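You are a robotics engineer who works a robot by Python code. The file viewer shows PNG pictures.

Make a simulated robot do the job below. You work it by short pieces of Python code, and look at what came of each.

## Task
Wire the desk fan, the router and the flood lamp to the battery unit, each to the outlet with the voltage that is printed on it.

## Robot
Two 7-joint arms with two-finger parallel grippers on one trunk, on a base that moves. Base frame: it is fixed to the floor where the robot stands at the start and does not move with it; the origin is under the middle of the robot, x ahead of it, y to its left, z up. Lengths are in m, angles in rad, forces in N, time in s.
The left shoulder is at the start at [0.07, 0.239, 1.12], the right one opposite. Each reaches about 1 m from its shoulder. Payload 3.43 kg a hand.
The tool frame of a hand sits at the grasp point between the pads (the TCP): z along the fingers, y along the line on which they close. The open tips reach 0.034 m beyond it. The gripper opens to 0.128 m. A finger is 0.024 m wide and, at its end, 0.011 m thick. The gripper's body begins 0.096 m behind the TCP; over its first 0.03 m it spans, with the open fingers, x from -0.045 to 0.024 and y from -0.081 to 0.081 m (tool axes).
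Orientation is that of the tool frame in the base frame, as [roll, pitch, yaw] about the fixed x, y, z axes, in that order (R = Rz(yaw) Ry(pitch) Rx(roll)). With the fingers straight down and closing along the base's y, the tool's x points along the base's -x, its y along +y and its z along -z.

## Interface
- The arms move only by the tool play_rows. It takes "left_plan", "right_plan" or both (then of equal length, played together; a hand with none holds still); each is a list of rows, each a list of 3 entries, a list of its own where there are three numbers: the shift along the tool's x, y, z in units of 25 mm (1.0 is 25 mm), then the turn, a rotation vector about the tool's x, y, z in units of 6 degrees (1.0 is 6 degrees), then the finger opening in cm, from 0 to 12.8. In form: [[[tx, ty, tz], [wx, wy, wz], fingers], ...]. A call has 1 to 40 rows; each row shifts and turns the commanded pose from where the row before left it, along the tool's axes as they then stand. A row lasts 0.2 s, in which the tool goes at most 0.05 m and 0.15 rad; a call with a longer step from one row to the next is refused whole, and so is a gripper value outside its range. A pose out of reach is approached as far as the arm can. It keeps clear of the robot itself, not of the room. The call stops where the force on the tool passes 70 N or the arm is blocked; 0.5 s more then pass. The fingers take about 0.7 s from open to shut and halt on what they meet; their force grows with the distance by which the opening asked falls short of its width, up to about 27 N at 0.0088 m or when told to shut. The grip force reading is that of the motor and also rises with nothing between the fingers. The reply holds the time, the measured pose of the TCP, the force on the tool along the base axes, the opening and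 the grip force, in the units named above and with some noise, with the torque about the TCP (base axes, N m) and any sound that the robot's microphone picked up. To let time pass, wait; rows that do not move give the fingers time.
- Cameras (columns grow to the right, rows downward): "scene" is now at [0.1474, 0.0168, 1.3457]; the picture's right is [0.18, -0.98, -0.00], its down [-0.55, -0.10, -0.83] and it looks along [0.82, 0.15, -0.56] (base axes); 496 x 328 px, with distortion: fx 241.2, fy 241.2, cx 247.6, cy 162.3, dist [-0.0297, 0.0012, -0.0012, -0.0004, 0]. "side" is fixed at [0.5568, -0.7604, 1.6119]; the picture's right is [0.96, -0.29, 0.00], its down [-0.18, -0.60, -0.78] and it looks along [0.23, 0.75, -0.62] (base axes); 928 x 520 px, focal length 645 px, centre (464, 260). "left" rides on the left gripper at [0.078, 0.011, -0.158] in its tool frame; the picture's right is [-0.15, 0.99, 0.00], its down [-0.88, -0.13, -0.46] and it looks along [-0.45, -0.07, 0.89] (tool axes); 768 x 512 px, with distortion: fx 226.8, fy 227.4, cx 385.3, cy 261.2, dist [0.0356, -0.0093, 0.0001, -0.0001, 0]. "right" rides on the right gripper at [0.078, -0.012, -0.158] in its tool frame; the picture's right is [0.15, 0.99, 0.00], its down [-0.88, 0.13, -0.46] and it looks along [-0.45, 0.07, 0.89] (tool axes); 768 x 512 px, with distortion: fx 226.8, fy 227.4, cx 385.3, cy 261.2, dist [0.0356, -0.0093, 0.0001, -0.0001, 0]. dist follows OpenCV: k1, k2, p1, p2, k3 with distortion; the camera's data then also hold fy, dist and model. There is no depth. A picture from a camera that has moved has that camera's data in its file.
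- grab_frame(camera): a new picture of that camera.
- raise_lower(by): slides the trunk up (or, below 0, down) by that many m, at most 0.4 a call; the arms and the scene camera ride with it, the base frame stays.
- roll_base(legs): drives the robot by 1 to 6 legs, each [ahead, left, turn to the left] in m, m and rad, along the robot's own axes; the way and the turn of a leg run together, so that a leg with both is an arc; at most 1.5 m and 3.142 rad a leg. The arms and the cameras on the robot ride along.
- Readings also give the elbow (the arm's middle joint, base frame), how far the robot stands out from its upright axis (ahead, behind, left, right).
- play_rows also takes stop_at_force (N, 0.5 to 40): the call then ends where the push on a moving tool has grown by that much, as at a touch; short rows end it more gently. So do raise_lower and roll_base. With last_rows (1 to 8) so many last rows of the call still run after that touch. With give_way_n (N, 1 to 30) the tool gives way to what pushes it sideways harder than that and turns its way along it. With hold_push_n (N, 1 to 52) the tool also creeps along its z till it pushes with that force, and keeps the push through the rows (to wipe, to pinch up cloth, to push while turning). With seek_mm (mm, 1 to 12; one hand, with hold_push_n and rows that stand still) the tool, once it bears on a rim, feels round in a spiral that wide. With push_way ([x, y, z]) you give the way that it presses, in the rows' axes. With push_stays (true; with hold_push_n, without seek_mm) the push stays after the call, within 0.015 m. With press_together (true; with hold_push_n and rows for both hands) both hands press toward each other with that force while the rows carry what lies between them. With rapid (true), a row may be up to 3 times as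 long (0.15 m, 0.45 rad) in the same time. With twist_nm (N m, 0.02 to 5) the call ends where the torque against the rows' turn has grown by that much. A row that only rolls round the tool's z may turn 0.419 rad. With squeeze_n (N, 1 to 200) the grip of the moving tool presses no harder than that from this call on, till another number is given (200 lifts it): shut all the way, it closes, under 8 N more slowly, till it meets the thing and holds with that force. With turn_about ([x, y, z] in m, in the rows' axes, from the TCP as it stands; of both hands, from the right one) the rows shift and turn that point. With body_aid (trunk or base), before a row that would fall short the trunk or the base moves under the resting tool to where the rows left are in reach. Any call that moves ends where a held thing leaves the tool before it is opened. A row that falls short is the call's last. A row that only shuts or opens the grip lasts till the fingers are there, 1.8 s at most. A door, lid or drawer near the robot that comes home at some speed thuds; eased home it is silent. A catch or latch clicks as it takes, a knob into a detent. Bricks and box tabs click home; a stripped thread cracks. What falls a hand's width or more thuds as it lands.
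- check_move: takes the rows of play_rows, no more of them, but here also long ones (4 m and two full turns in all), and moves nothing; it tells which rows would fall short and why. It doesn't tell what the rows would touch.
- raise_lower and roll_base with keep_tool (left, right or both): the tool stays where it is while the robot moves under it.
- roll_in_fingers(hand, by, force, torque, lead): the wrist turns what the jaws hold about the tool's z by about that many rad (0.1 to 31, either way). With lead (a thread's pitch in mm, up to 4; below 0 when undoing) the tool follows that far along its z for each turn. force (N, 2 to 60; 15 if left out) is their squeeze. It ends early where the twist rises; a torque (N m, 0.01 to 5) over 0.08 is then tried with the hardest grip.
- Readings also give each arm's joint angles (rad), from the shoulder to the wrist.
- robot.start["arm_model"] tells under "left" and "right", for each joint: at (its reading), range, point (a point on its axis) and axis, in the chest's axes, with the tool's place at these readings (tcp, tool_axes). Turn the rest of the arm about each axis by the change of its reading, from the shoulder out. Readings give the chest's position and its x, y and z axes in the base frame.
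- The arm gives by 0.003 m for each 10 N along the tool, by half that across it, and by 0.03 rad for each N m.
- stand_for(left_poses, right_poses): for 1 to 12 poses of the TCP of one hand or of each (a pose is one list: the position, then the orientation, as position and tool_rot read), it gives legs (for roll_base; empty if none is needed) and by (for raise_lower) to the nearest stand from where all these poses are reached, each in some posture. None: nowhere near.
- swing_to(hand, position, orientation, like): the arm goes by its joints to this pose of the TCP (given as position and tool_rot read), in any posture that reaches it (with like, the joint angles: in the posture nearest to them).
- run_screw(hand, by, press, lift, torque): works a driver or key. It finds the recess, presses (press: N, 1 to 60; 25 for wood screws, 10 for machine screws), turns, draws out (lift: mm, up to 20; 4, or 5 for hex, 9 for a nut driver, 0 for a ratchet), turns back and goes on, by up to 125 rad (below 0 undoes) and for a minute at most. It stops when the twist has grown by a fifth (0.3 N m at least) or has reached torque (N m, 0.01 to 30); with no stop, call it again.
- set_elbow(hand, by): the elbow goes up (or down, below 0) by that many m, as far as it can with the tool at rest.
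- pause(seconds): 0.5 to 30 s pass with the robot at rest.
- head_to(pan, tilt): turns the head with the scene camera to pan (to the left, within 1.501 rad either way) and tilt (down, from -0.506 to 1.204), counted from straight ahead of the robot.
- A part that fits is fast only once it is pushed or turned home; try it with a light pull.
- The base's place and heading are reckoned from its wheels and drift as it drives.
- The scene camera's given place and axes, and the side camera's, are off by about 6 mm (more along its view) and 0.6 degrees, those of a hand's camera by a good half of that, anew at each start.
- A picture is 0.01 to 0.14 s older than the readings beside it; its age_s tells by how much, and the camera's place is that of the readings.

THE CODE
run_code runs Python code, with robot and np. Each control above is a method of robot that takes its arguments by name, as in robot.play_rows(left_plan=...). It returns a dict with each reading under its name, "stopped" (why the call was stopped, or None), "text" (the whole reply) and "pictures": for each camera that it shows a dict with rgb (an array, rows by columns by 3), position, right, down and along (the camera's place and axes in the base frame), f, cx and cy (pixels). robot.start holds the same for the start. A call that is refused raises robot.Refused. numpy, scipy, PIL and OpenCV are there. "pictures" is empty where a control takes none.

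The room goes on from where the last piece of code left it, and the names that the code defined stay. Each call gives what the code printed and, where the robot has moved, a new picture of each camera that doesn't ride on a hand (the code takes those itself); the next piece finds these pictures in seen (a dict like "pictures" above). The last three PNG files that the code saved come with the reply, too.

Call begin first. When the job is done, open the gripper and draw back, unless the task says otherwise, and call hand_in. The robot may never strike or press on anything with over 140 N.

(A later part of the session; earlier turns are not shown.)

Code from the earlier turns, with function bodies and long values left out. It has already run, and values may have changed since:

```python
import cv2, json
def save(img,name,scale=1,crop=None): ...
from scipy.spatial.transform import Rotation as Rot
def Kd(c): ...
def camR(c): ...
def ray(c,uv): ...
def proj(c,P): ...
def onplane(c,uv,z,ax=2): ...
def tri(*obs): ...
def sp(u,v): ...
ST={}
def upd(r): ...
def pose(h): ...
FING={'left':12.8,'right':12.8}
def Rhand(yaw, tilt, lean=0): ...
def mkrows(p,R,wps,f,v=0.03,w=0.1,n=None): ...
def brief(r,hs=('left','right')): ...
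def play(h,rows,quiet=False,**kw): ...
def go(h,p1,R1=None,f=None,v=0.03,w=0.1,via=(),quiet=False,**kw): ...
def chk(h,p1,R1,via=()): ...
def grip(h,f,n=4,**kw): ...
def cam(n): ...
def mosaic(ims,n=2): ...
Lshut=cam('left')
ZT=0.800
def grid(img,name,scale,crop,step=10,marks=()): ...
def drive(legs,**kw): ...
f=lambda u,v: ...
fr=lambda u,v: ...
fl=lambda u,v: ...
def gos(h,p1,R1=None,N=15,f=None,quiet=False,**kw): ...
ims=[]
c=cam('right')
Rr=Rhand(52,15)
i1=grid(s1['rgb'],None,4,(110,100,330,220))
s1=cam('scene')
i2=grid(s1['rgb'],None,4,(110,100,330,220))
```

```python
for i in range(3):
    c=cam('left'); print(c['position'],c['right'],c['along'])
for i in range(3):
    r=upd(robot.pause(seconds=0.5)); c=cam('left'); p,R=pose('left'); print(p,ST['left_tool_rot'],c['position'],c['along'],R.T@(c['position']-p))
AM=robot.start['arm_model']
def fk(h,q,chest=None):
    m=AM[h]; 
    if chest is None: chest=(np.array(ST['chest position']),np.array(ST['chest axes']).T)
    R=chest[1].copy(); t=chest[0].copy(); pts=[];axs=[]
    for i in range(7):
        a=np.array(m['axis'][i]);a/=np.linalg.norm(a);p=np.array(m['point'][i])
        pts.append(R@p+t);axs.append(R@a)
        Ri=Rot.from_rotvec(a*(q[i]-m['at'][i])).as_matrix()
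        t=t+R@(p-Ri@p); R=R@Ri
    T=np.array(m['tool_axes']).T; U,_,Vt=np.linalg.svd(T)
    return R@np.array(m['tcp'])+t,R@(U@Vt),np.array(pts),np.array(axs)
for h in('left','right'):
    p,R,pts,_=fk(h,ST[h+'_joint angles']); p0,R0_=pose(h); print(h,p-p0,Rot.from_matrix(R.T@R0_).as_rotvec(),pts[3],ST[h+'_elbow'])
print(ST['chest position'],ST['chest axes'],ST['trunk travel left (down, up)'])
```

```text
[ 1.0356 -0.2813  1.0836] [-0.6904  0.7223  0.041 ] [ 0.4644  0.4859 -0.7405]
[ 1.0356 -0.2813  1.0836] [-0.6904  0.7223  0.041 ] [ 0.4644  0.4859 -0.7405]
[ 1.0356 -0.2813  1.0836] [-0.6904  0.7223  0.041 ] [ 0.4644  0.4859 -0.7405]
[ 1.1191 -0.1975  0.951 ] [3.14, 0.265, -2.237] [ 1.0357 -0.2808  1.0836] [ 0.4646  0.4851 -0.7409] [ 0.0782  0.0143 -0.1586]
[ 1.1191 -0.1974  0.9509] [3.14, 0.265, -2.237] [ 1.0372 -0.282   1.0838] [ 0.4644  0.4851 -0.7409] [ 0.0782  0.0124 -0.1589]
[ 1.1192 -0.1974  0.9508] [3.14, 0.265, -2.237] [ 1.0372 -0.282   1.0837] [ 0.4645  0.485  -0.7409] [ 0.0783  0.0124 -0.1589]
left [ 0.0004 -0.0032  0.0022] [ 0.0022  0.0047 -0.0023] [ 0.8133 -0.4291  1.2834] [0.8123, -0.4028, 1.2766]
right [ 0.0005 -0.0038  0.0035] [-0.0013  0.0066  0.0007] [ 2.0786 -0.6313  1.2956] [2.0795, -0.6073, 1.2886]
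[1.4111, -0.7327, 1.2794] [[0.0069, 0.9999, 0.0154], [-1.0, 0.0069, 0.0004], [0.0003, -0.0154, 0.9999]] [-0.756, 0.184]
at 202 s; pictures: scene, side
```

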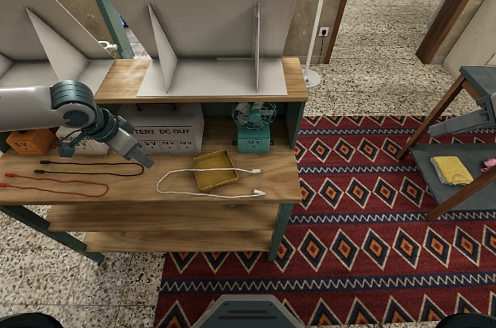

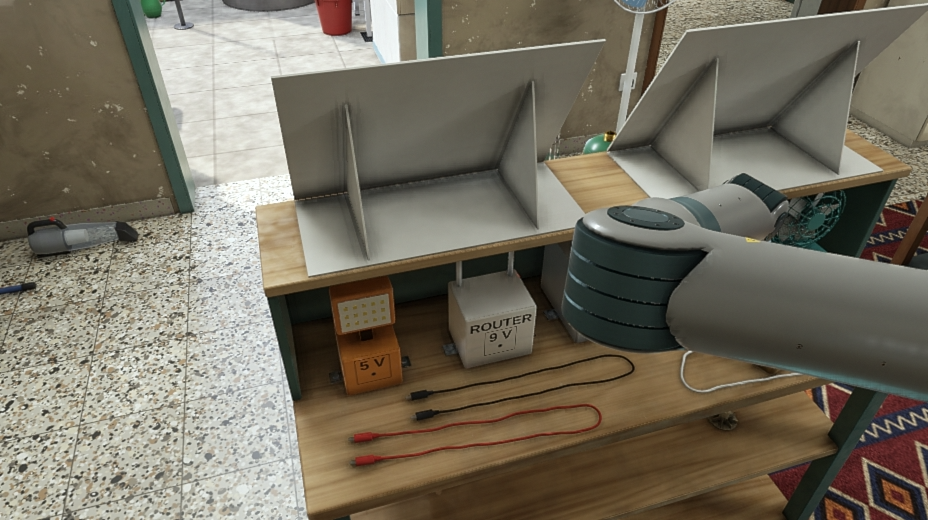

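```python
import itertools
YF=-0.067
def handpts(h,f):
    o=f/200
    s=1 if h=='left' else -1
    fing=[(x,sy*(o+t),z) for x in(-0.012,0.012) for sy in(-1,1) for t,z in((0,0.034),(0.011,0.034),(0.018,0.0),(0.025,-0.09))]
    body=[(x,y,z) for x in(-0.047,0.03) for y in(-0.083,0.083) for z in(-0.096,-0.16)]
    wrist=[(0.058*np.cos(a),0.058*np.sin(a),z) for a in np.linspace(0,2*np.pi,12,endpoint=False) for z in(-0.17,-0.21,-0.25,-0.29)]
    camp=[(0.078+x,s*0.011+y,-0.165+z) for x in(-0.03,0.03) for y in(-0.03,0.03) for z in(-0.03,0.025)]
    return np.array(fing),np.array(body+wrist+camp)
def clear(h,p,R,f=4):
    fi,bo=handpts(h,f); fi=fi@R.T+p; bo=bo@R.T+p
    return dict(fing_y=round(YF-fi[:,1].max(),4),fing_z=round(fi[:,2].min()-ZT,4),body_y=round(YF-0.005-bo[:,1].max(),4),body_z=round(bo[:,2].min()-ZT,4))
def view(h,p,R,f=None,**kw):
    cl=clear(h,np.array(p),R,f or FING[h])
    assert cl['fing_y']>0.005 and cl['body_y']>0.015 and cl['fing_z']>0.03 and cl['body_z']>0.04,cl
    r=go(h,p,R,f=f,quiet=True,**kw)
    if 'out of reach' in r['text']: print('short',[l for l in r['text'].split('\n') if 'reach' in l])
    upd(robot.pause(seconds=0.7)); c=cam(h); c['q']=ST[h+'_joint angles']; c['elb']=ST[h+'_elbow']; return c
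VL=[]
for p,R in [([1.12,-0.16,0.90],Rhand(70,40)),([1.12,-0.13,0.88],Rhand(90,35)),([1.07,-0.14,0.88],Rhand(60,45)),([1.17,-0.14,0.88],Rhand(110,45)),([1.12,-0.15,0.92],Rhand(90,55)),
            ([1.12,-0.14,0.89],Rhand(90,40,20)),([1.12,-0.14,0.89],Rhand(90,40,-20)),([1.20,-0.13,0.875],Rhand(90,30)),([1.04,-0.13,0.875],Rhand(90,30)),([1.10,-0.17,0.95],Rhand(80,25))]:
    VL.append(view('left',p,R,f=8)); print(VL[-1]['q'],VL[-1]['elb'],VL[-1]['tR'].T@(VL[-1]['position']-VL[-1]['tp']))
save(mosaic([v['rgb'][60:360,150:650] for v in VL],3),'m.png')
```

```text
[1.258, 1.134, -1.834, 2.171, 0.464, -0.805, 1.166] [0.7977, -0.4428, 1.2071] [ 0.0768  0.0131 -0.1582]
[1.243, 0.976, -1.785, 2.089, 0.522, -1.112, 1.454] [0.8362, -0.3894, 1.1833] [ 0.077   0.0138 -0.1593]
[1.276, 1.211, -1.923, 1.974, 0.501, -0.394, 0.927] [0.7854, -0.4696, 1.2158] [ 0.0766  0.0113 -0.1593]
  !! off by 3.4 mm 0.3 deg
[1.019, 0.75, -1.613, 2.124, 0.257, -1.614, 1.806] [0.9047, -0.3541, 1.1023] [ 0.0769  0.0128 -0.1593]
[1.059, 1.056, -1.716, 2.271, -0.012, -1.215, 1.648] [0.8155, -0.4289, 1.1544] [ 0.0768  0.0127 -0.1582]
[1.176, 0.859, -1.772, 2.152, 0.333, -1.524, 1.375] [0.869, -0.3621, 1.1532] [ 0.0797  0.0138 -0.1591]
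[1.042, 1.129, -1.606, 2.1, 0.417, -0.747, 1.588] [0.7974, -0.4555, 1.1682] [ 0.0768  0.0118 -0.1602]
[1.211, 0.794, -1.709, 2.058, 0.634, -1.264, 1.475] [0.8909, -0.339, 1.1566] [ 0.0762  0.013  -0.1577]
  !! off by 3.7 mm 0.2 deg
[1.21, 1.11, -1.714, 1.979, 0.717, -0.967, 1.19] [0.8039, -0.435, 1.1962] [ 0.0783  0.0137 -0.1589]
  !! off by 4.0 mm 0.3 deg
[1.375, 1.119, -1.705, 2.182, 0.956, -1.127, 1.044] [0.8001, -0.4284, 1.2255] [ 0.0762  0.0114 -0.1584]
at 225 s; pictures: scene, side, m.png
```

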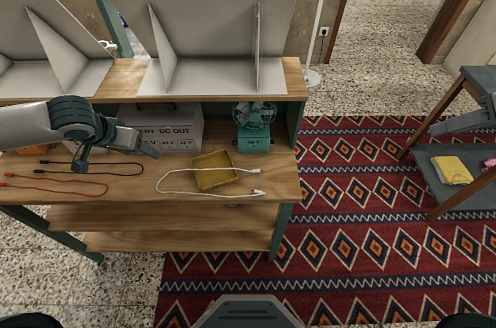

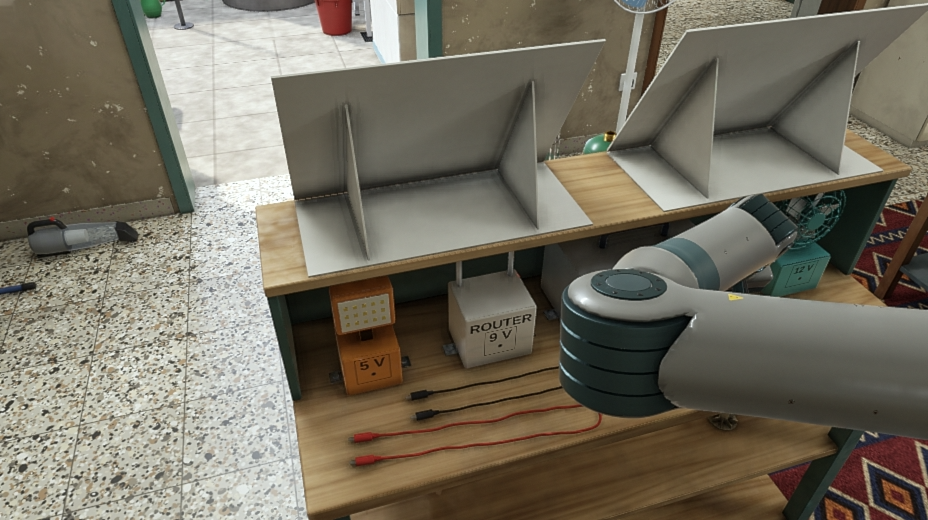

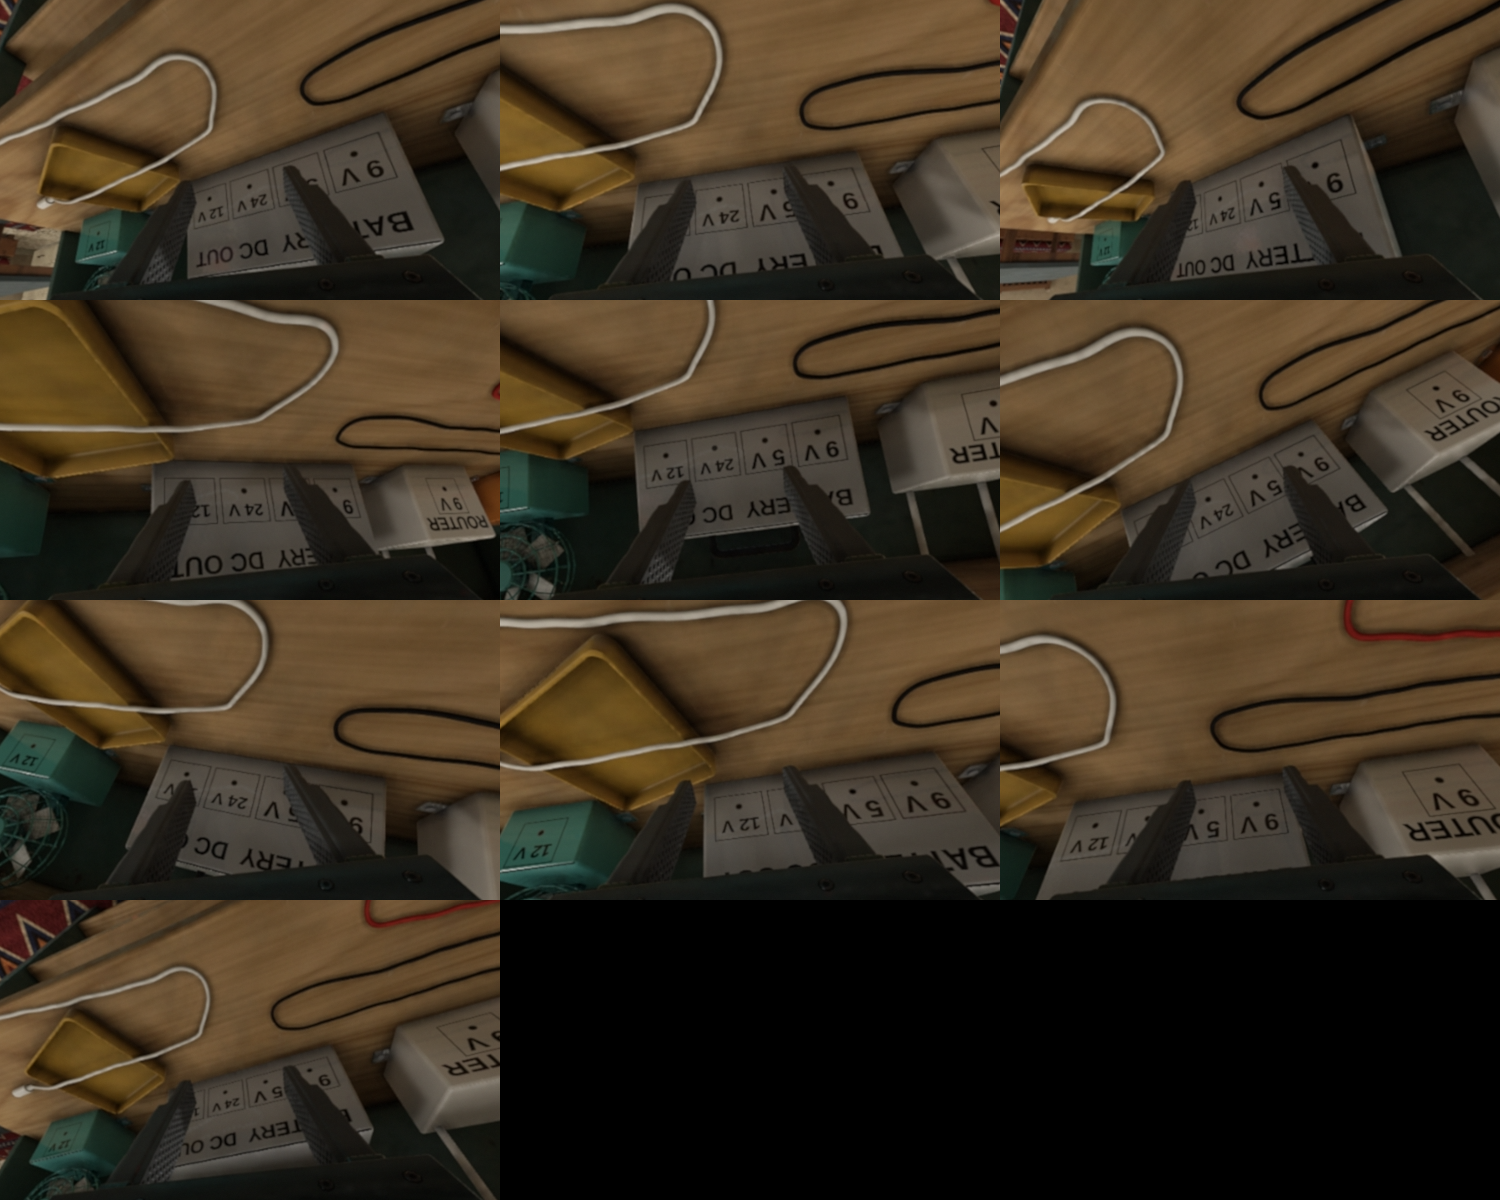

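```python
go('left',[0.92,-0.22,1.0],Rhand(70,25),quiet=True)
chk('right',[1.44,-0.16,0.92],Rhand(90,35),via=[([1.55,-0.22,1.0],Rhand(90,30))])
go('right',[1.55,-0.22,1.0],Rhand(90,30),f=8)
VR=[]
for p,R in [([1.44,-0.15,0.89],Rhand(90,35)),([1.38,-0.15,0.90],Rhand(65,40)),([1.46,-0.15,0.89],Rhand(115,45)),([1.32,-0.15,0.91],Rhand(90,50)),([1.30,-0.16,0.90],Rhand(115,40)),
            ([1.21,-0.13,0.88],Rhand(90,35)),([1.20,-0.14,0.89],Rhand(90,40,20)),([1.22,-0.14,0.89],Rhand(90,40,-20)),([1.17,-0.14,0.89],Rhand(115,45)),([1.16,-0.15,0.92],Rhand(75,50)),([1.25,-0.17,0.95],Rhand(100,25))]:
    VR.append(view('right',p,R,f=8)); print(VR[-1]['q'],VR[-1]['elb'],VR[-1]['tR'].T@(VR[-1]['position']-VR[-1]['tp']))
save(mosaic([v['rgb'][60:360,150:650] for v in VR],3),'m.png')
```

```text
!! off by 3.2 mm 0.3 deg
right hand would fall short: row 1, 2, 3, 4, 5, 6 (row 1: joint 4 at its end (1 is at the shoulder); short by 0.047 m and 0.017 rad; another posture of the arm reaches the last pose; with body_aid the robot looks for a place from which the rows are in reach)
t=229.0 stop=None
 right: p=[ 1.7912 -0.2668  1.131 ] rot=[-3.137  0.517 -1.427] F=[0.0, 0.8, -1.0] T=[0.01, 0.03, -0.02] op=0.0795 g=0.1 elb=[2.0714, -0.571, 1.3053] q=[2.1, 1.452, -1.941, 2.463, -1.796, 1.297, -2.246]
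  ** right hand out of reach, approached as far as the arm can: row 2 (row 2: joint 4 at its end (1 is at the shoulder); short by 0.02 m and 0.017 rad) | right joints allow a turn about the tool's z of: [5.236, -0.698]
  !! off by 278.4 mm 8.1 deg
  !! off by 432.7 mm 9.7 deg
short ['right hand out of reach, approached as far as the arm can: row 1 (row 1: joint 4 at its end (1 is at the shoulder); short by 0.021 m and 0.017 rad)']
[2.08, 1.428, -1.946, 2.463, -1.82, 1.283, -2.215] [2.0728, -0.5622, 1.3086] [ 0.0773 -0.0111 -0.1567]
  !! off by 471.6 mm 34.4 deg
short ['right hand out of reach, approached as far as the arm can: row 1 (row 1: joint 4 at its end (1 is at the shoulder); short by 0.025 m and 0.035 rad)']
[2.072, 1.415, -1.948, 2.466, -1.831, 1.274, -2.189] [2.0696, -0.5589, 1.3095] [ 0.0792 -0.0104 -0.1576]
  !! off by 402.1 mm 22.6 deg
short ['right hand out of reach, approached as far as the arm can: row 1 (row 1: joint 4 at its end (1 is at the shoulder); short by 0.02 m and 0.017 rad)']
[2.053, 1.393, -1.953, 2.464, -1.854, 1.258, -2.169] [2.0686, -0.5491, 1.3139] [ 0.0797 -0.0099 -0.1579]
  !! off by 500.8 mm 21.8 deg
short ['right hand out of reach, approached as far as the arm can: row 1 (row 1: joint 4 at its end (1 is at the shoulder); short by 0.019 m and 0.017 rad)']
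[2.039, 1.374, -1.955, 2.463, -1.868, 1.244, -2.147] [2.0678, -0.5405, 1.3161] [ 0.0775 -0.0113 -0.1579]
  !! off by 513.4 mm 19.5 deg
short ['right hand out of reach, approached as far as the arm can: row 1 (row 1: joint 4 at its end (1 is at the shoulder); short by 0.02 m and 0.017 rad)']
[2.021, 1.346, -1.955, 2.464, -1.887, 1.237, -2.112] [2.0601, -0.5311, 1.3212] [ 0.0784 -0.0104 -0.1579]
  !! off by 597.6 mm 9.8 deg
short ['right hand out of reach, approached as far as the arm can: row 1 (row 1: joint 4 at its end (1 is at the shoulder); short by 0.02 m and 0.0 rad)']
[2.019, 1.316, -1.984, 2.466, -1.918, 1.22, -2.072] [2.0559, -0.5191, 1.3256] [ 0.0782 -0.0108 -0.1579]
  !! off by 591.1 mm 23.8 deg
short ['right hand out of reach, approached as far as the arm can: row 1 (row 1: joint 4 at its end (1 is at the shoulder); short by 0.02 m and 0.017 rad)']
[2.004, 1.288, -1.983, 2.461, -1.923, 1.21, -2.044] [2.0554, -0.5075, 1.3285] [ 0.0771 -0.0121 -0.1586]
  !! off by 564.0 mm 24.3 deg
short ['right hand out of reach, approached as far as the arm can: row 1 (row 1: joint 4 at its end (1 is at the shoulder); short by 0.02 m and 0.017 rad)']
[1.986, 1.26, -1.981, 2.461, -1.943, 1.206, -2.011] [2.0512, -0.4956, 1.3314] [ 0.0796 -0.0123 -0.1571]
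  !! off by 601.1 mm 22.2 deg
short ['right hand out of reach, approached as far as the arm can: row 1 (row 1: joint 4 at its end (1 is at the shoulder); short by 0.019 m and 0.017 rad)']
[1.97, 1.234, -1.979, 2.459, -1.96, 1.201, -1.988] [2.0453, -0.4861, 1.3328] [ 0.0789 -0.0106 -0.1575]
  !! off by 589.4 mm 30.9 deg
short ['right hand out of reach, approached as far as the arm can: row 1 (row 1: joint 4 at its end (1 is at the shoulder); short by 0.02 m and 0.017 rad)']
[1.957, 1.201, -1.976, 2.461, -1.981, 1.206, -1.943] [2.0403, -0.4721, 1.3352] [ 0.0791 -0.0105 -0.1561]
[1.552, -0.07, -1.883, 1.698, -2.068, 1.299, -1.415] [1.5924, -0.2167, 1.2574] [ 0.0779 -0.0115 -0.1573]
at 248 s; pictures: scene, side, m.png
```

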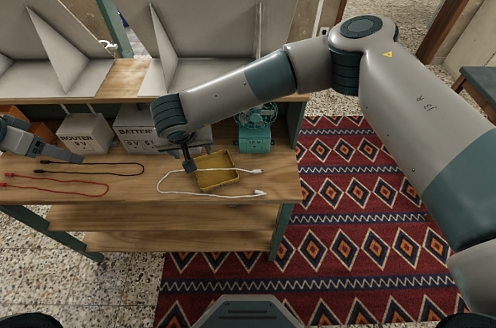

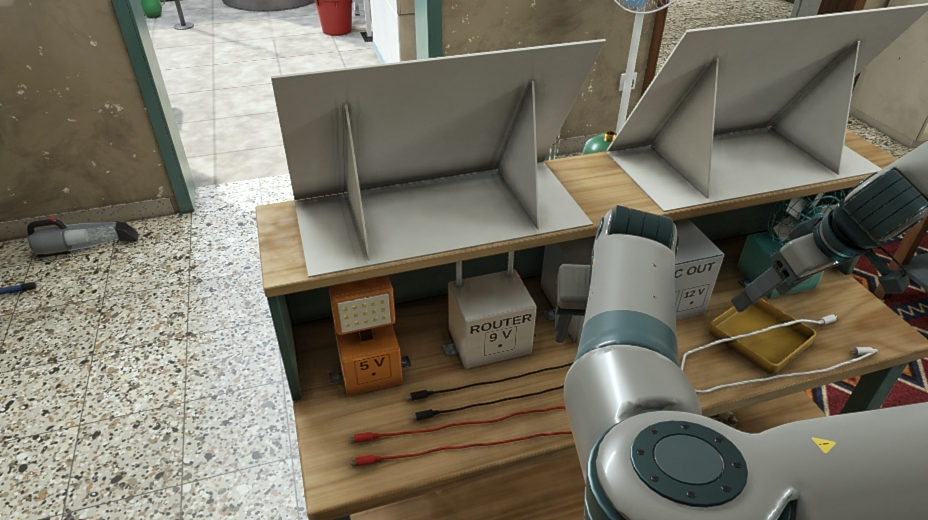

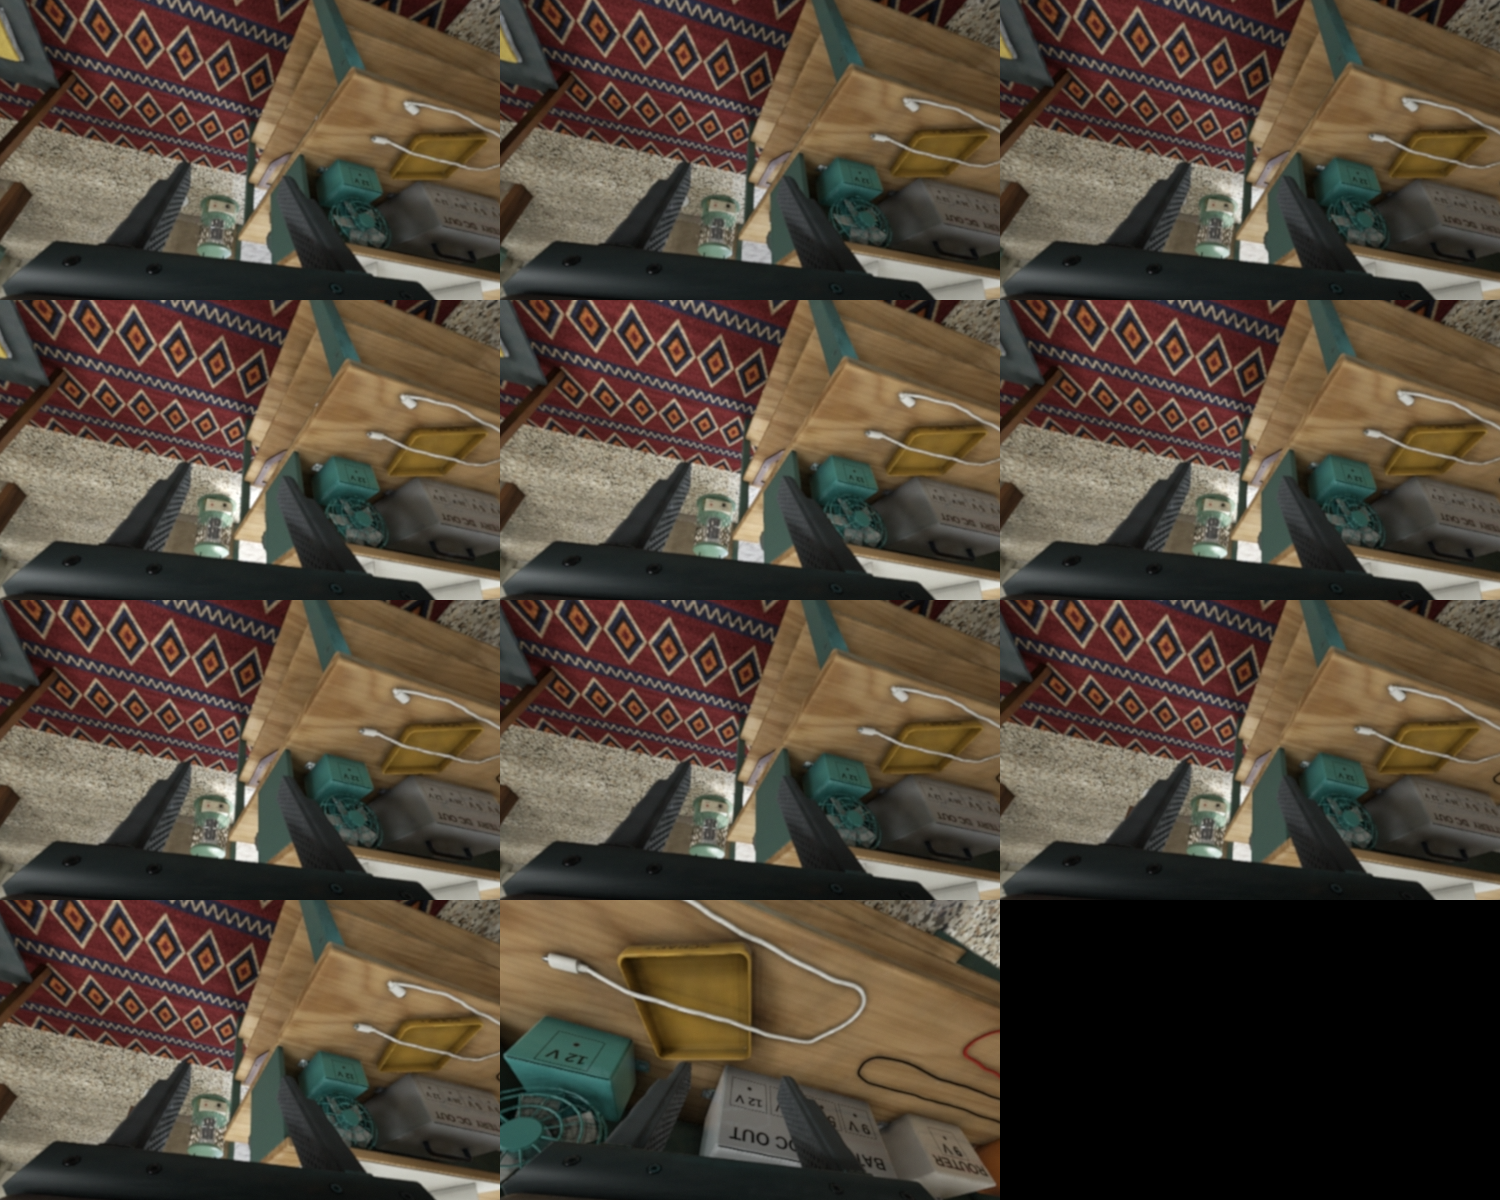

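```python
def go(h,p1,R1=None,f=None,v=0.03,w=0.1,via=(),quiet=False,check=True,**kw):
    p,R=pose(h)
    if R1 is None: R1=R
    if f is not None: FING[h]=f
    wps=list(via)+[(p1,R1)]
    if check:
        t=robot.check_move(**{h+'_plan':mkrows(p,R,wps,FING[h],0.04,0.14)[:40]})['text']
        if 'every row is in reach' not in t: raise RuntimeError(t)
    r=play(h,mkrows(p,R,wps,FING[h],v,w),quiet,**kw)
    if 'out of reach' in r['text']: brief(r,(h,)); raise RuntimeError('fell short')
    if r['stopped'] and 'stop_at_force' not in kw: raise RuntimeError(r['stopped'])
    pe,Re=pose(h); e=np.linalg.norm(pe-np.array(p1)); a=np.degrees(Rot.from_matrix(Re.T@R1).magnitude())
    if (e>0.005 or a>1.5) and not r['stopped']: print(f'  !! off by {e*1000:.1f} mm {a:.1f} deg')
    return r
r=upd(robot.set_elbow(hand='right',by=-0.08)); brief(r,('right',))
VR=VR[-1:]
for p,R in [([1.21,-0.13,0.88],Rhand(90,35)),([1.20,-0.14,0.89],Rhand(90,40,20)),([1.22,-0.14,0.89],Rhand(90,40,-20)),([1.17,-0.14,0.89],Rhand(115,45)),([1.20,-0.15,0.92],Rhand(80,50)),
            ([1.30,-0.16,0.90],Rhand(115,40)),([1.32,-0.15,0.91],Rhand(90,50)),([1.38,-0.15,0.90],Rhand(65,40)),([1.46,-0.15,0.89],Rhand(115,45)),([1.44,-0.13,0.88],Rhand(90,35)),([1.44,-0.19,0.88],Rhand(90,10))]:
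    VR.append(view('right',p,R,f=8)); print(VR[-1]['q'],VR[-1]['elb'],VR[-1]['tR'].T@(VR[-1]['position']-VR[-1]['tp']))
save(mosaic([v['rgb'][60:360,150:650] for v in VR],3),'m.png')
```

```text
t=248.8 stop=None
 right: p=[ 1.2512 -0.1698  0.9502] rot=[-3.141  0.434 -1.399] F=[-0.2, 0.9, 0.1] T=[-0.02, -0.02, -0.02] op=0.0795 g=0.0 elb=[1.6067, -0.2286, 1.1799] q=[1.349, -0.03, -1.658, 1.693, -2.22, 1.513, -1.559]
[1.25, -0.183, -1.787, 1.421, -2.463, 1.45, -1.389] [1.5419, -0.2531, 1.1409] [ 0.0782 -0.0118 -0.1591]
[1.18, -0.054, -1.756, 1.625, -2.735, 1.321, -1.124] [1.5982, -0.252, 1.1061] [ 0.0785 -0.0105 -0.1573]
[1.279, -0.332, -1.895, 1.297, -2.428, 1.686, -1.518] [1.485, -0.2685, 1.1537] [ 0.0791 -0.009  -0.1563]
[1.286, -0.134, -1.89, 1.55, -2.665, 1.203, -1.545] [1.5651, -0.2425, 1.1504] [ 0.0789 -0.011  -0.1554]
[1.302, -0.309, -1.897, 1.445, -2.569, 1.698, -1.089] [1.493, -0.2623, 1.1601] [ 0.0797 -0.0101 -0.1583]
[1.435, 0.11, -2.014, 1.897, -2.609, 1.187, -1.412] [1.67, -0.2235, 1.2036] [ 0.0782 -0.0112 -0.1584]
[1.384, -0.003, -2.021, 1.862, -2.672, 1.604, -1.044] [1.6225, -0.2254, 1.1833] [ 0.0769 -0.0099 -0.1581]
[1.415, 0.019, -1.963, 1.775, -2.325, 1.688, -0.817] [1.6311, -0.225, 1.1965] [ 0.0792 -0.0099 -0.1581]
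Traceback (most recent call last):
  File "code29", line 20, in <module>
    VR.append(view('right',p,R,f=8)); print(VR[-1]['q'],VR[-1]['elb'],VR[-1]['tR'].T@(VR[-1]['position']-VR[-1]['tp']))
              ~~~~^^^^^^^^^^^^^^^^^
  File "code27", line 18, in view
    r=go(h,p,R,f=f,quiet=True,**kw)
  File "code29", line 9, in go
    if 'every row is in reach' not in t: raise RuntimeError(t)
                                         ^^^^^^^^^^^^^^^^^^^^^
RuntimeError: right hand would fall short: row 7 (row 7: joint 5 at its end (1 is at the shoulder); short by 0.009 m and 0.105 rad; another posture of the arm reaches the last pose; with body_aid the robot looks for a place from which the rows are in reach)
at 268 s; pictures: scene, side
```

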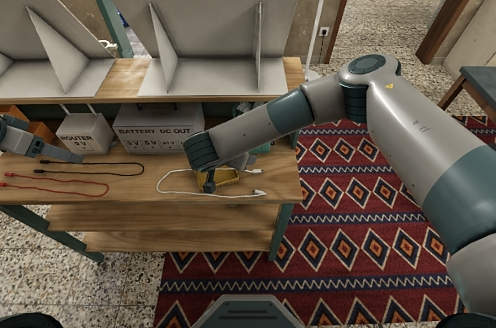

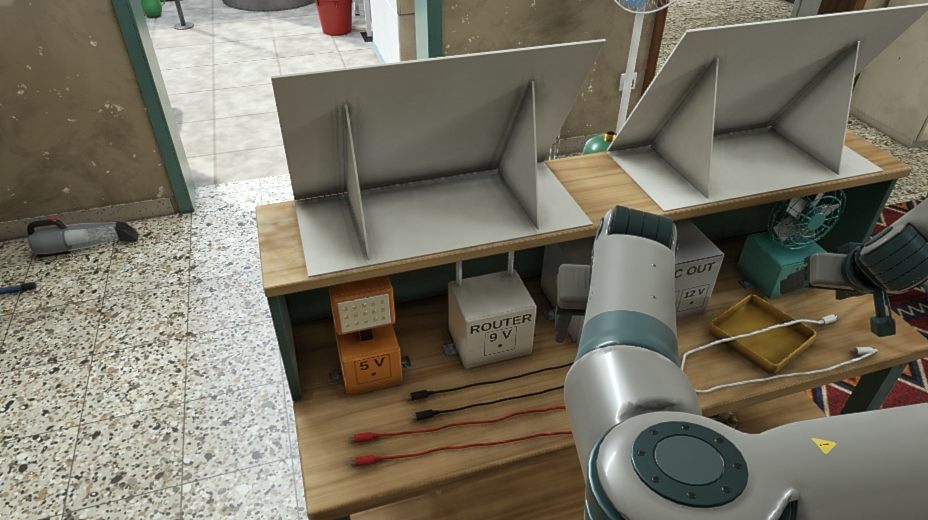

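```python
for p,R in [([1.44,-0.13,0.88],Rhand(90,33)),([1.45,-0.19,0.88],Rhand(90,10))]:
    VR.append(view('right',p,R,f=8))
def gmask(c,h,f,margin=5):
    m=np.ones(c['rgb'].shape[:2],np.uint8)*255; o=f/200
    s=1 if h=='left' else -1
    for sy in(-1,1):
        pts=np.array([(x,sy*(o+t),z) for x in(-0.012,0.012) for t,z in((0,0.034),(0.011,0.034),(0.02,0.002),(0.027,-0.09),(0,-0.09))])
        uv=proj(c,pts@c['tR'].T+c['tp']); cv2.fillConvexPoly(m,cv2.convexHull(uv.astype(np.int32)),0)
    poly=[(0,512),(0,430),(155,410),(205,355),(590,315),(768,330),(768,512)] if h=='left' else [(0,512),(0,330),(200,300),(570,340),(768,430),(768,512)]
    cv2.fillPoly(m,[np.array(poly)],0)
    return cv2.erode(m,np.ones((2*margin+1,2*margin+1),np.uint8))
def ortho(c,x0,x1,b0,b1,res=0.0005,plane='y',val=None,mask=None):
    xs=np.arange(x0,x1,res); bs=np.arange(b1,b0,-res); X,B=np.meshgrid(xs,bs)
    if plane=='y': P=np.stack([X,X*0+(YF if val is None else val),B],-1)
    else: P=np.stack([X,B,X*0+(ZT if val is None else val)],-1)
    q=(P-c['position'])@camR(c); K,d=Kd(c)
    z=np.maximum(q[...,2],1e-3); a=q[...,0]/z; b=q[...,1]/z; r2=a*a+b*b
    bad=(q[...,2]<0.02)|(r2>4.5)
    k=1+d[0]*r2+d[1]*r2*r2
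    u=K[0,0]*(a*k+2*d[2]*a*b+d[3]*(r2+2*a*a))+K[0,2]; v=K[1,1]*(b*k+d[2]*(r2+2*b*b)+2*d[3]*a*b)+K[1,2]
    u[bad]=-10;v[bad]=-10
    im=cv2.remap(c['rgb'],u.astype('f4'),v.astype('f4'),cv2.INTER_CUBIC)
    if mask is not None: return im,cv2.remap(mask,u.astype('f4'),v.astype('f4'),cv2.INTER_NEAREST)
    return im
ims=[]
for h,V in(('left',VL),('right',VR)):
    for c in V:
        c['h']=h; c['mask']=gmask(c,h,8)
        im,m=ortho(c,0.76,1.52,0.795,0.935,0.001,mask=c['mask']); im=im.copy(); im[m==0]//=4; ims.append(np.clip(im*1.6,0,255).astype('u1'))
save(mosaic(ims,2),'m.png')
```

```text
at 272 s; pictures: scene, side, m.png
```

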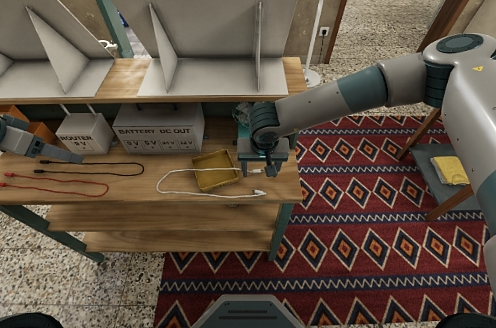

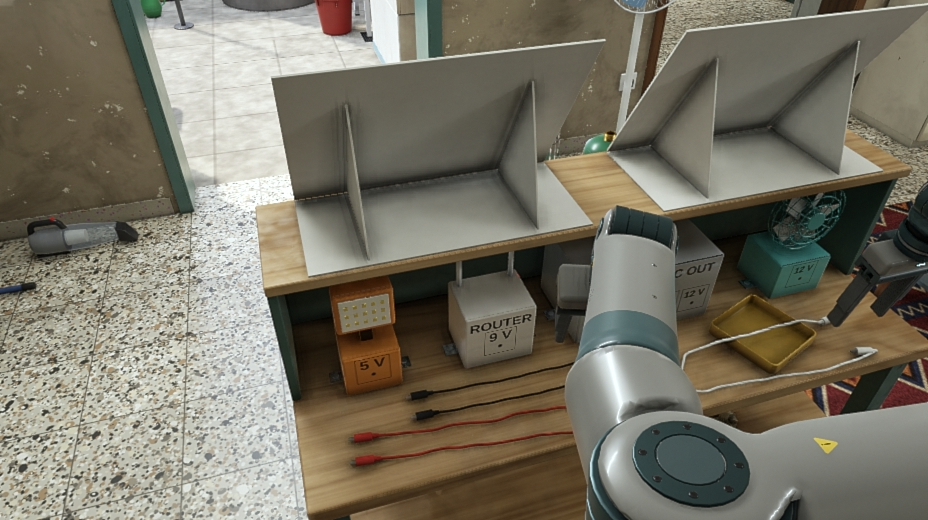

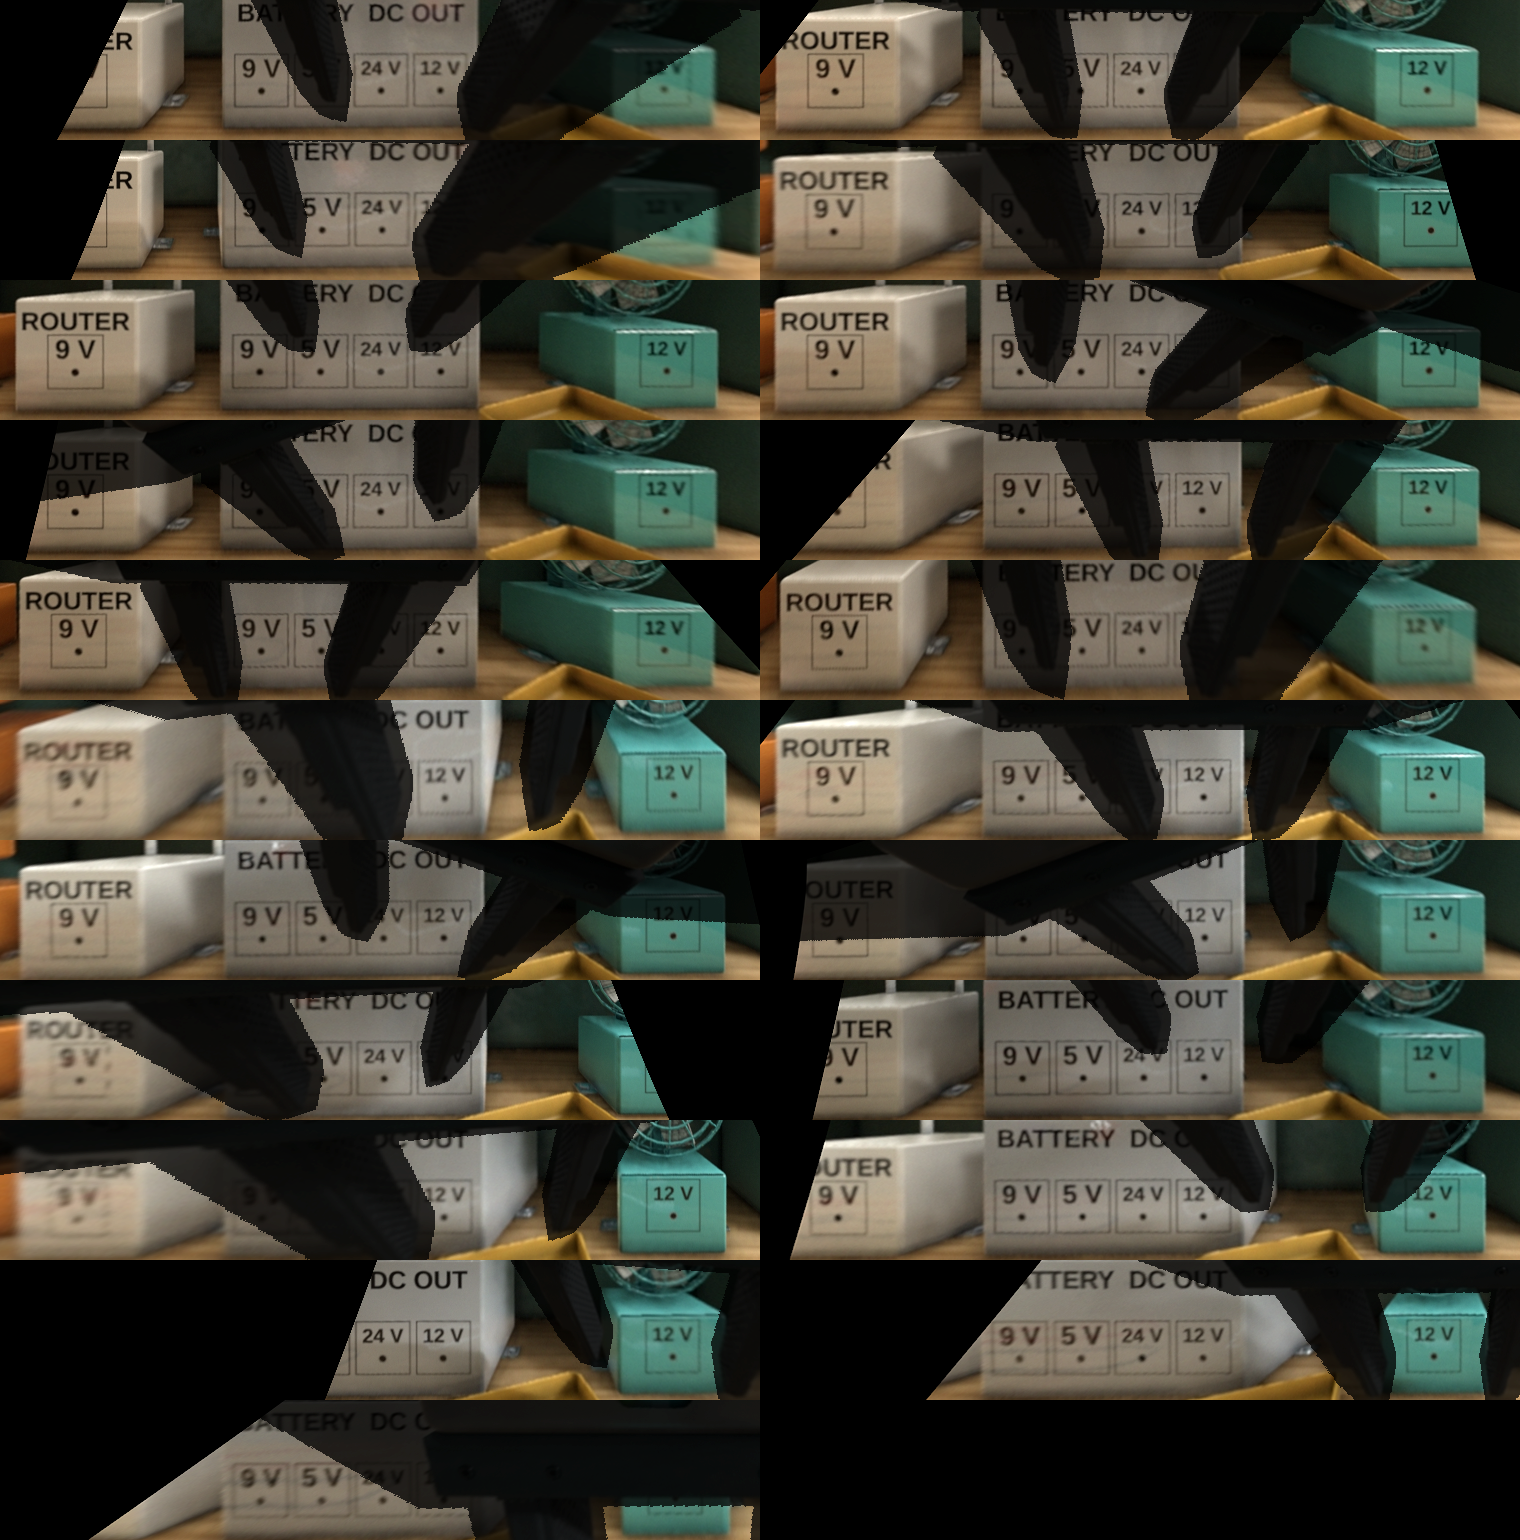

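```python
from scipy.optimize import least_squares
from scipy import ndimage as ndi
HX=dict(rout=0.836,b9=1.021,b5=1.082,b24=1.143,b12=1.203,fan=1.431)
def subpix(S,i,j):
    a=(S[i-1,j]-S[i+1,j])/(2*(S[i-1,j]-2*S[i,j]+S[i+1,j])); b=(S[i,j-1]-S[i,j+1])/(2*(S[i,j-1]-2*S[i,j]+S[i,j+1])); return i+a,j+b
def finddot(c,x,z,yv=None,W=0.009,mask=None):
    res=0.00025; P=0.007; yv=YF if yv is None else yv
    im,m=ortho(c,x-W-P,x+W+P,z-W-P,z+W+P,res,val=yv,mask=c['mask'] if mask is None else mask)
    g=np.log(im.astype(float).mean(2)+8); S=ndi.gaussian_laplace(g,0.0021/res)*(0.0021/res)**2
    k=int(P/res); T=S[k:-k,k:-k]; i,j=np.unravel_index(T.argmax(),T.shape)
    if min(i,j)==0 or i==T.shape[0]-1 or j==T.shape[1]-1: return None
    i+=k;j+=k; r=int(0.005/res)
    if m[i-r:i+r,j-r:j+r].min()==0 or S[i,j]<0.12: return None
    a,b=subpix(S,i,j); Pw=np.array([x-W-P+b*res,yv,z+W+P-a*res]); return proj(c,Pw)[0],Pw,S[i,j]
ALL=VL+VR; obs=[]; names=[]; P0=[]
for n,x in HX.items():
    names.append(n);P0.append([x,YF,0.84])
    for vi,c in enumerate(ALL):
        d=finddot(c,x,0.841 if c['h']=='left' else 0.837,W=0.008)
        if d: obs.append((vi,len(names)-1,*d[0]))
# text patches
res=0.0005; OR=[]
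for c in ALL:
    im,m=ortho(c,0.76,1.52,0.795,0.945,res,mask=c['mask']); OR.append((np.log(im.astype('f4').mean(2)+8),m))
feat=[(x+dx,0.863) for x in HX.values() for dx in (0,)]+[(x,0.916) for x in np.arange(1.012,1.23,0.028)]+[(x,0.890) for x in (0.80,0.835,0.87)]
for (x,z) in feat:
    j=int((x-0.76)/res); i=int((0.945-z)/res); hw=30;hh=24; s=22
    ok=[vi for vi,(g,m) in enumerate(OR) if m[i-hh-8:i+hh+8,j-hw-8:j+hw+8].min()>0]
    if len(ok)<3: continue
    ref=min(ok,key=lambda vi:np.linalg.norm(ALL[vi]['position']-[x,YF,z]))
    T=OR[ref][0][i-hh:i+hh+1,j-hw:j+hw+1]; names.append(f't{x:.3f}_{z}');P0.append([x,YF,z])
    for vi in ok:
        S=cv2.matchTemplate(OR[vi][0][i-hh-s:i+hh+s+1,j-hw-s:j+hw+s+1],T,cv2.TM_CCOEFF_NORMED); a,b=np.unravel_index(S.argmax(),S.shape)
        if S.max()<0.8 or min(a,b)==0 or max(a,b)==2*s: continue
        a,b=subpix(S,a,b); obs.append((vi,len(names)-1,*proj(ALL[vi],[0.76+(j+b-s)*res,YF,0.945-(i+a-s)*res])[0]))
obs=np.array(obs);P0=np.array(P0);print(len(obs),len(P0))
NOM={}
for h,V in(('left',VL),('right',VR)):
    NOM[h]=(np.mean([c['tR'].T@(c['position']-c['tp']) for c in V],0),Rot.from_matrix([c['tR'].T@camR(c) for c in V]).mean().as_matrix())
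    print(h,NOM[h][0],np.std([Rot.from_matrix(NOM[h][1].T@c['tR'].T@camR(c)).as_rotvec() for c in V],0))
def BA(src,sig_t=0.0007,sig_r=0.002):
    base=[(c['position'],camR(c)) if src=='cam' else (c['tp']+c['tR']@NOM[c['h']][0],c['tR']@NOM[c['h']][1]) for c in ALL]
    nv=len(ALL);vi=obs[:,0].astype(int);pi=obs[:,1].astype(int);K,d=Kd(ALL[0])
    bp=np.array([b[0] for b in base]);bR=np.array([b[1] for b in base]);hi=np.array([0 if c['h']=='left' else 1 for c in ALL])
    def fun(x):
        he=x[:12].reshape(2,6);dv=x[12:12+6*nv].reshape(nv,6);P=P0+x[12+6*nv:].reshape(-1,3)
        pos=bp+np.einsum('nij,nj->ni',bR,he[hi,:3])+dv[:,:3]; R=Rot.from_rotvec(dv[:,3:]).as_matrix()@bR@Rot.from_rotvec(he[hi,3:]).as_matrix()
        q=np.einsum('nji,nj->ni',R[vi],P[pi]-pos[vi]); uv=cv2.projectPoints(q,np.zeros(3),np.zeros(3),K,d)[0][:,0]
        return np.concatenate([(uv-obs[:,2:]).ravel()/0.2,(dv[:,:3]/sig_t).ravel(),(dv[:,3:]/sig_r).ravel(),(he[:,:3]/0.004).ravel(),(he[:,3:]/0.008).ravel()])
    s=least_squares(fun,np.zeros(12+6*nv+P0.size),loss='soft_l1',f_scale=2,x_scale=0.001)
    x=s.x;dv=x[12:12+6*nv].reshape(nv,6)
    print(src,'cost',s.cost,'px rms',np.sqrt(np.mean(s.fun[:2*len(obs)]**2))*0.2,'view dev',dv.std(0)); print(x[:12].reshape(2,6))
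    P=P0+x[12+6*nv:].reshape(-1,3); print(dict(zip(names[:6],P[:6].round(4).tolist()))); print('y of all',P[:,1])
    return x[:12].reshape(2,6),P,dv
A=BA('cam');B=BA('tcp')
```

```text
185 22
left [ 0.0771  0.0127 -0.1589] [0.0008 0.002  0.0009]
right [ 0.0785 -0.0106 -0.1574] [0.0011 0.002  0.0012]
cam cost 28.199594004332187 px rms 0.04531654156249795 view dev [0.0005 0.0005 0.0004 0.0005 0.0011 0.0009]
[[-0.0014 -0.0032  0.0015  0.0013 -0.003  -0.0015]
 [-0.0002  0.0027 -0.0005  0.0006  0.0037  0.0022]]
{'rout': [0.8429, -0.0711, 0.8411], 'b9': [1.0228, -0.0693, 0.841], 'b5': [1.0827, -0.0686, 0.8409], 'b24': [1.1427, -0.0681, 0.8408], 'b12': [1.2027, -0.0675, 0.8408], 'fan': [1.4323, -0.0652, 0.8407]}
y of all [-0.0711 -0.0693 -0.0686 -0.0681 -0.0675 -0.0652 -0.0709 -0.069  -0.0684 -0.0677 -0.0672 -0.065  -0.0691 -0.0689 -0.0683 -0.0679 -0.0676 -0.0672 -0.067
 -0.0711 -0.0708 -0.0703]
tcp cost 28.674031153772788 px rms 0.04555437939997294 view dev [0.0004 0.0005 0.0004 0.0007 0.0006 0.0013]
[[-0.0008 -0.0031  0.0023 -0.0004 -0.0067 -0.0008]
 [-0.      0.0029 -0.0005  0.0006 -0.0001  0.0025]]
{'rout': [0.8433, -0.069, 0.8407], 'b9': [1.0233, -0.0678, 0.8408], 'b5': [1.0833, -0.0673, 0.8408], 'b24': [1.1434, -0.067, 0.8408], 'b12': [1.2034, -0.0667, 0.8408], 'fan': [1.4332, -0.0652, 0.8409]}
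y of all [-0.069  -0.0678 -0.0673 -0.067  -0.0667 -0.0652 -0.0688 -0.0675 -0.0671 -0.0667 -0.0663 -0.065  -0.0678 -0.0676 -0.067  -0.0667 -0.0667 -0.0663 -0.0662
 -0.0689 -0.0687 -0.0684]
at 272 s; pictures: none, as the robot has not moved
```

```python
HE={}
for i,h in enumerate(('left','right')):
    HE[h]=(NOM[h][0]+NOM[h][1]@B[0][i,:3],NOM[h][1]@Rot.from_rotvec(B[0][i,3:]).as_matrix()); print(h,HE[h][0])
HEc={h:A[0][i] for i,h in enumerate(('left','right'))}
def calib(c,h):
    c=dict(c); R0=camR(c)
    p1=c['position']+R0@HEc[h][:3]; R1=R0@Rot.from_rotvec(HEc[h][3:]).as_matrix()
    p2=c['tp']+c['tR']@HE[h][0]; R2=c['tR']@HE[h][1]
    R=Rot.from_matrix([R1,R2]).mean().as_matrix()
    c['position']=(p1+p2)/2; c['right'],c['down'],c['along']=R.T; c['h']=h; return c
def toolcam(c):
    c=dict(c); c['position']=HE[c['h']][0]; c['right'],c['down'],c['along']=HE[c['h']][1].T; return c
def cam(n,avg=1):
    c=dict(robot.grab_frame(camera=n)['pictures'][n])
    if avg>1:
        c['rgb']=np.mean([c['rgb']]+[robot.grab_frame(camera=n)['pictures'][n]['rgb'] for _ in range(avg-1)],0).round().astype('u1')
    if n in('left','right'):
        c['tp'],c['tR']=pose(n); c=calib(c,n); c['mask']=gmask(c,n,ST[n+'_opening']*100,3)
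    return c
Lshut['h']='left'; print(proj(toolcam(Lshut),[(0.012,0,0.034)]))
HOLE={n:(A[1][i]+B[1][i])/2 for i,n in enumerate(names[:6])}; print(HOLE)
def showortho(c,x0,x1,b0,b1,res,plane='z',val=0.806,marks=(),gain=1.0,step=0.01):
    im=np.clip(ortho(c,x0,x1,b0,b1,res,plane,val)*gain,0,255).astype('u1')
    for x in np.arange(np.ceil(x0/step-1e-6)*step,x1,step):
        j=int(round((x-x0)/res)); cv2.line(im,(j,0),(j,7),(0,255,255),1); cv2.putText(im,f'{x:.2f}',(j-13,19),0,0.35,(0,255,255),1)
    for b in np.arange(np.ceil(b0/step-1e-6)*step,b1,step):
        i=int(round((b1-b)/res)); cv2.line(im,(0,i),(7,i),(0,255,255),1); cv2.putText(im,f'{b:.2f}',(9,i+4),0,0.35,(0,255,255),1)
    for m in marks: cv2.drawMarker(im,(int(round((m[0]-x0)/res)),int(round((b1-m[1])/res))),(0,255,0),cv2.MARKER_CROSS,9,1)
    return im
c=cam('right',3)
save(np.hstack([showortho(c,1.38,1.52,-0.27,-0.11,0.0002),showortho(calib(VR[-2],'right'),1.38,1.52,-0.27,-0.11,0.0002)]),'m.png')
save(c['rgb'],'r.png',4,(260,60,520,320))
```

```text
left [ 0.079   0.0121 -0.1554]
right [ 0.0762 -0.0103 -0.1591]
[[384.4399 231.6525]]
{'rout': array([ 0.8431, -0.07  ,  0.8409]), 'b9': array([ 1.0231, -0.0685,  0.8409]), 'b5': array([ 1.083 , -0.068 ,  0.8408]), 'b24': array([ 1.1431, -0.0676,  0.8408]), 'b12': array([ 1.2031, -0.0671,  0.8408]), 'fan': array([ 1.4328, -0.0652,  0.8408])}
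at 272 s; pictures: m.png, r.png
```

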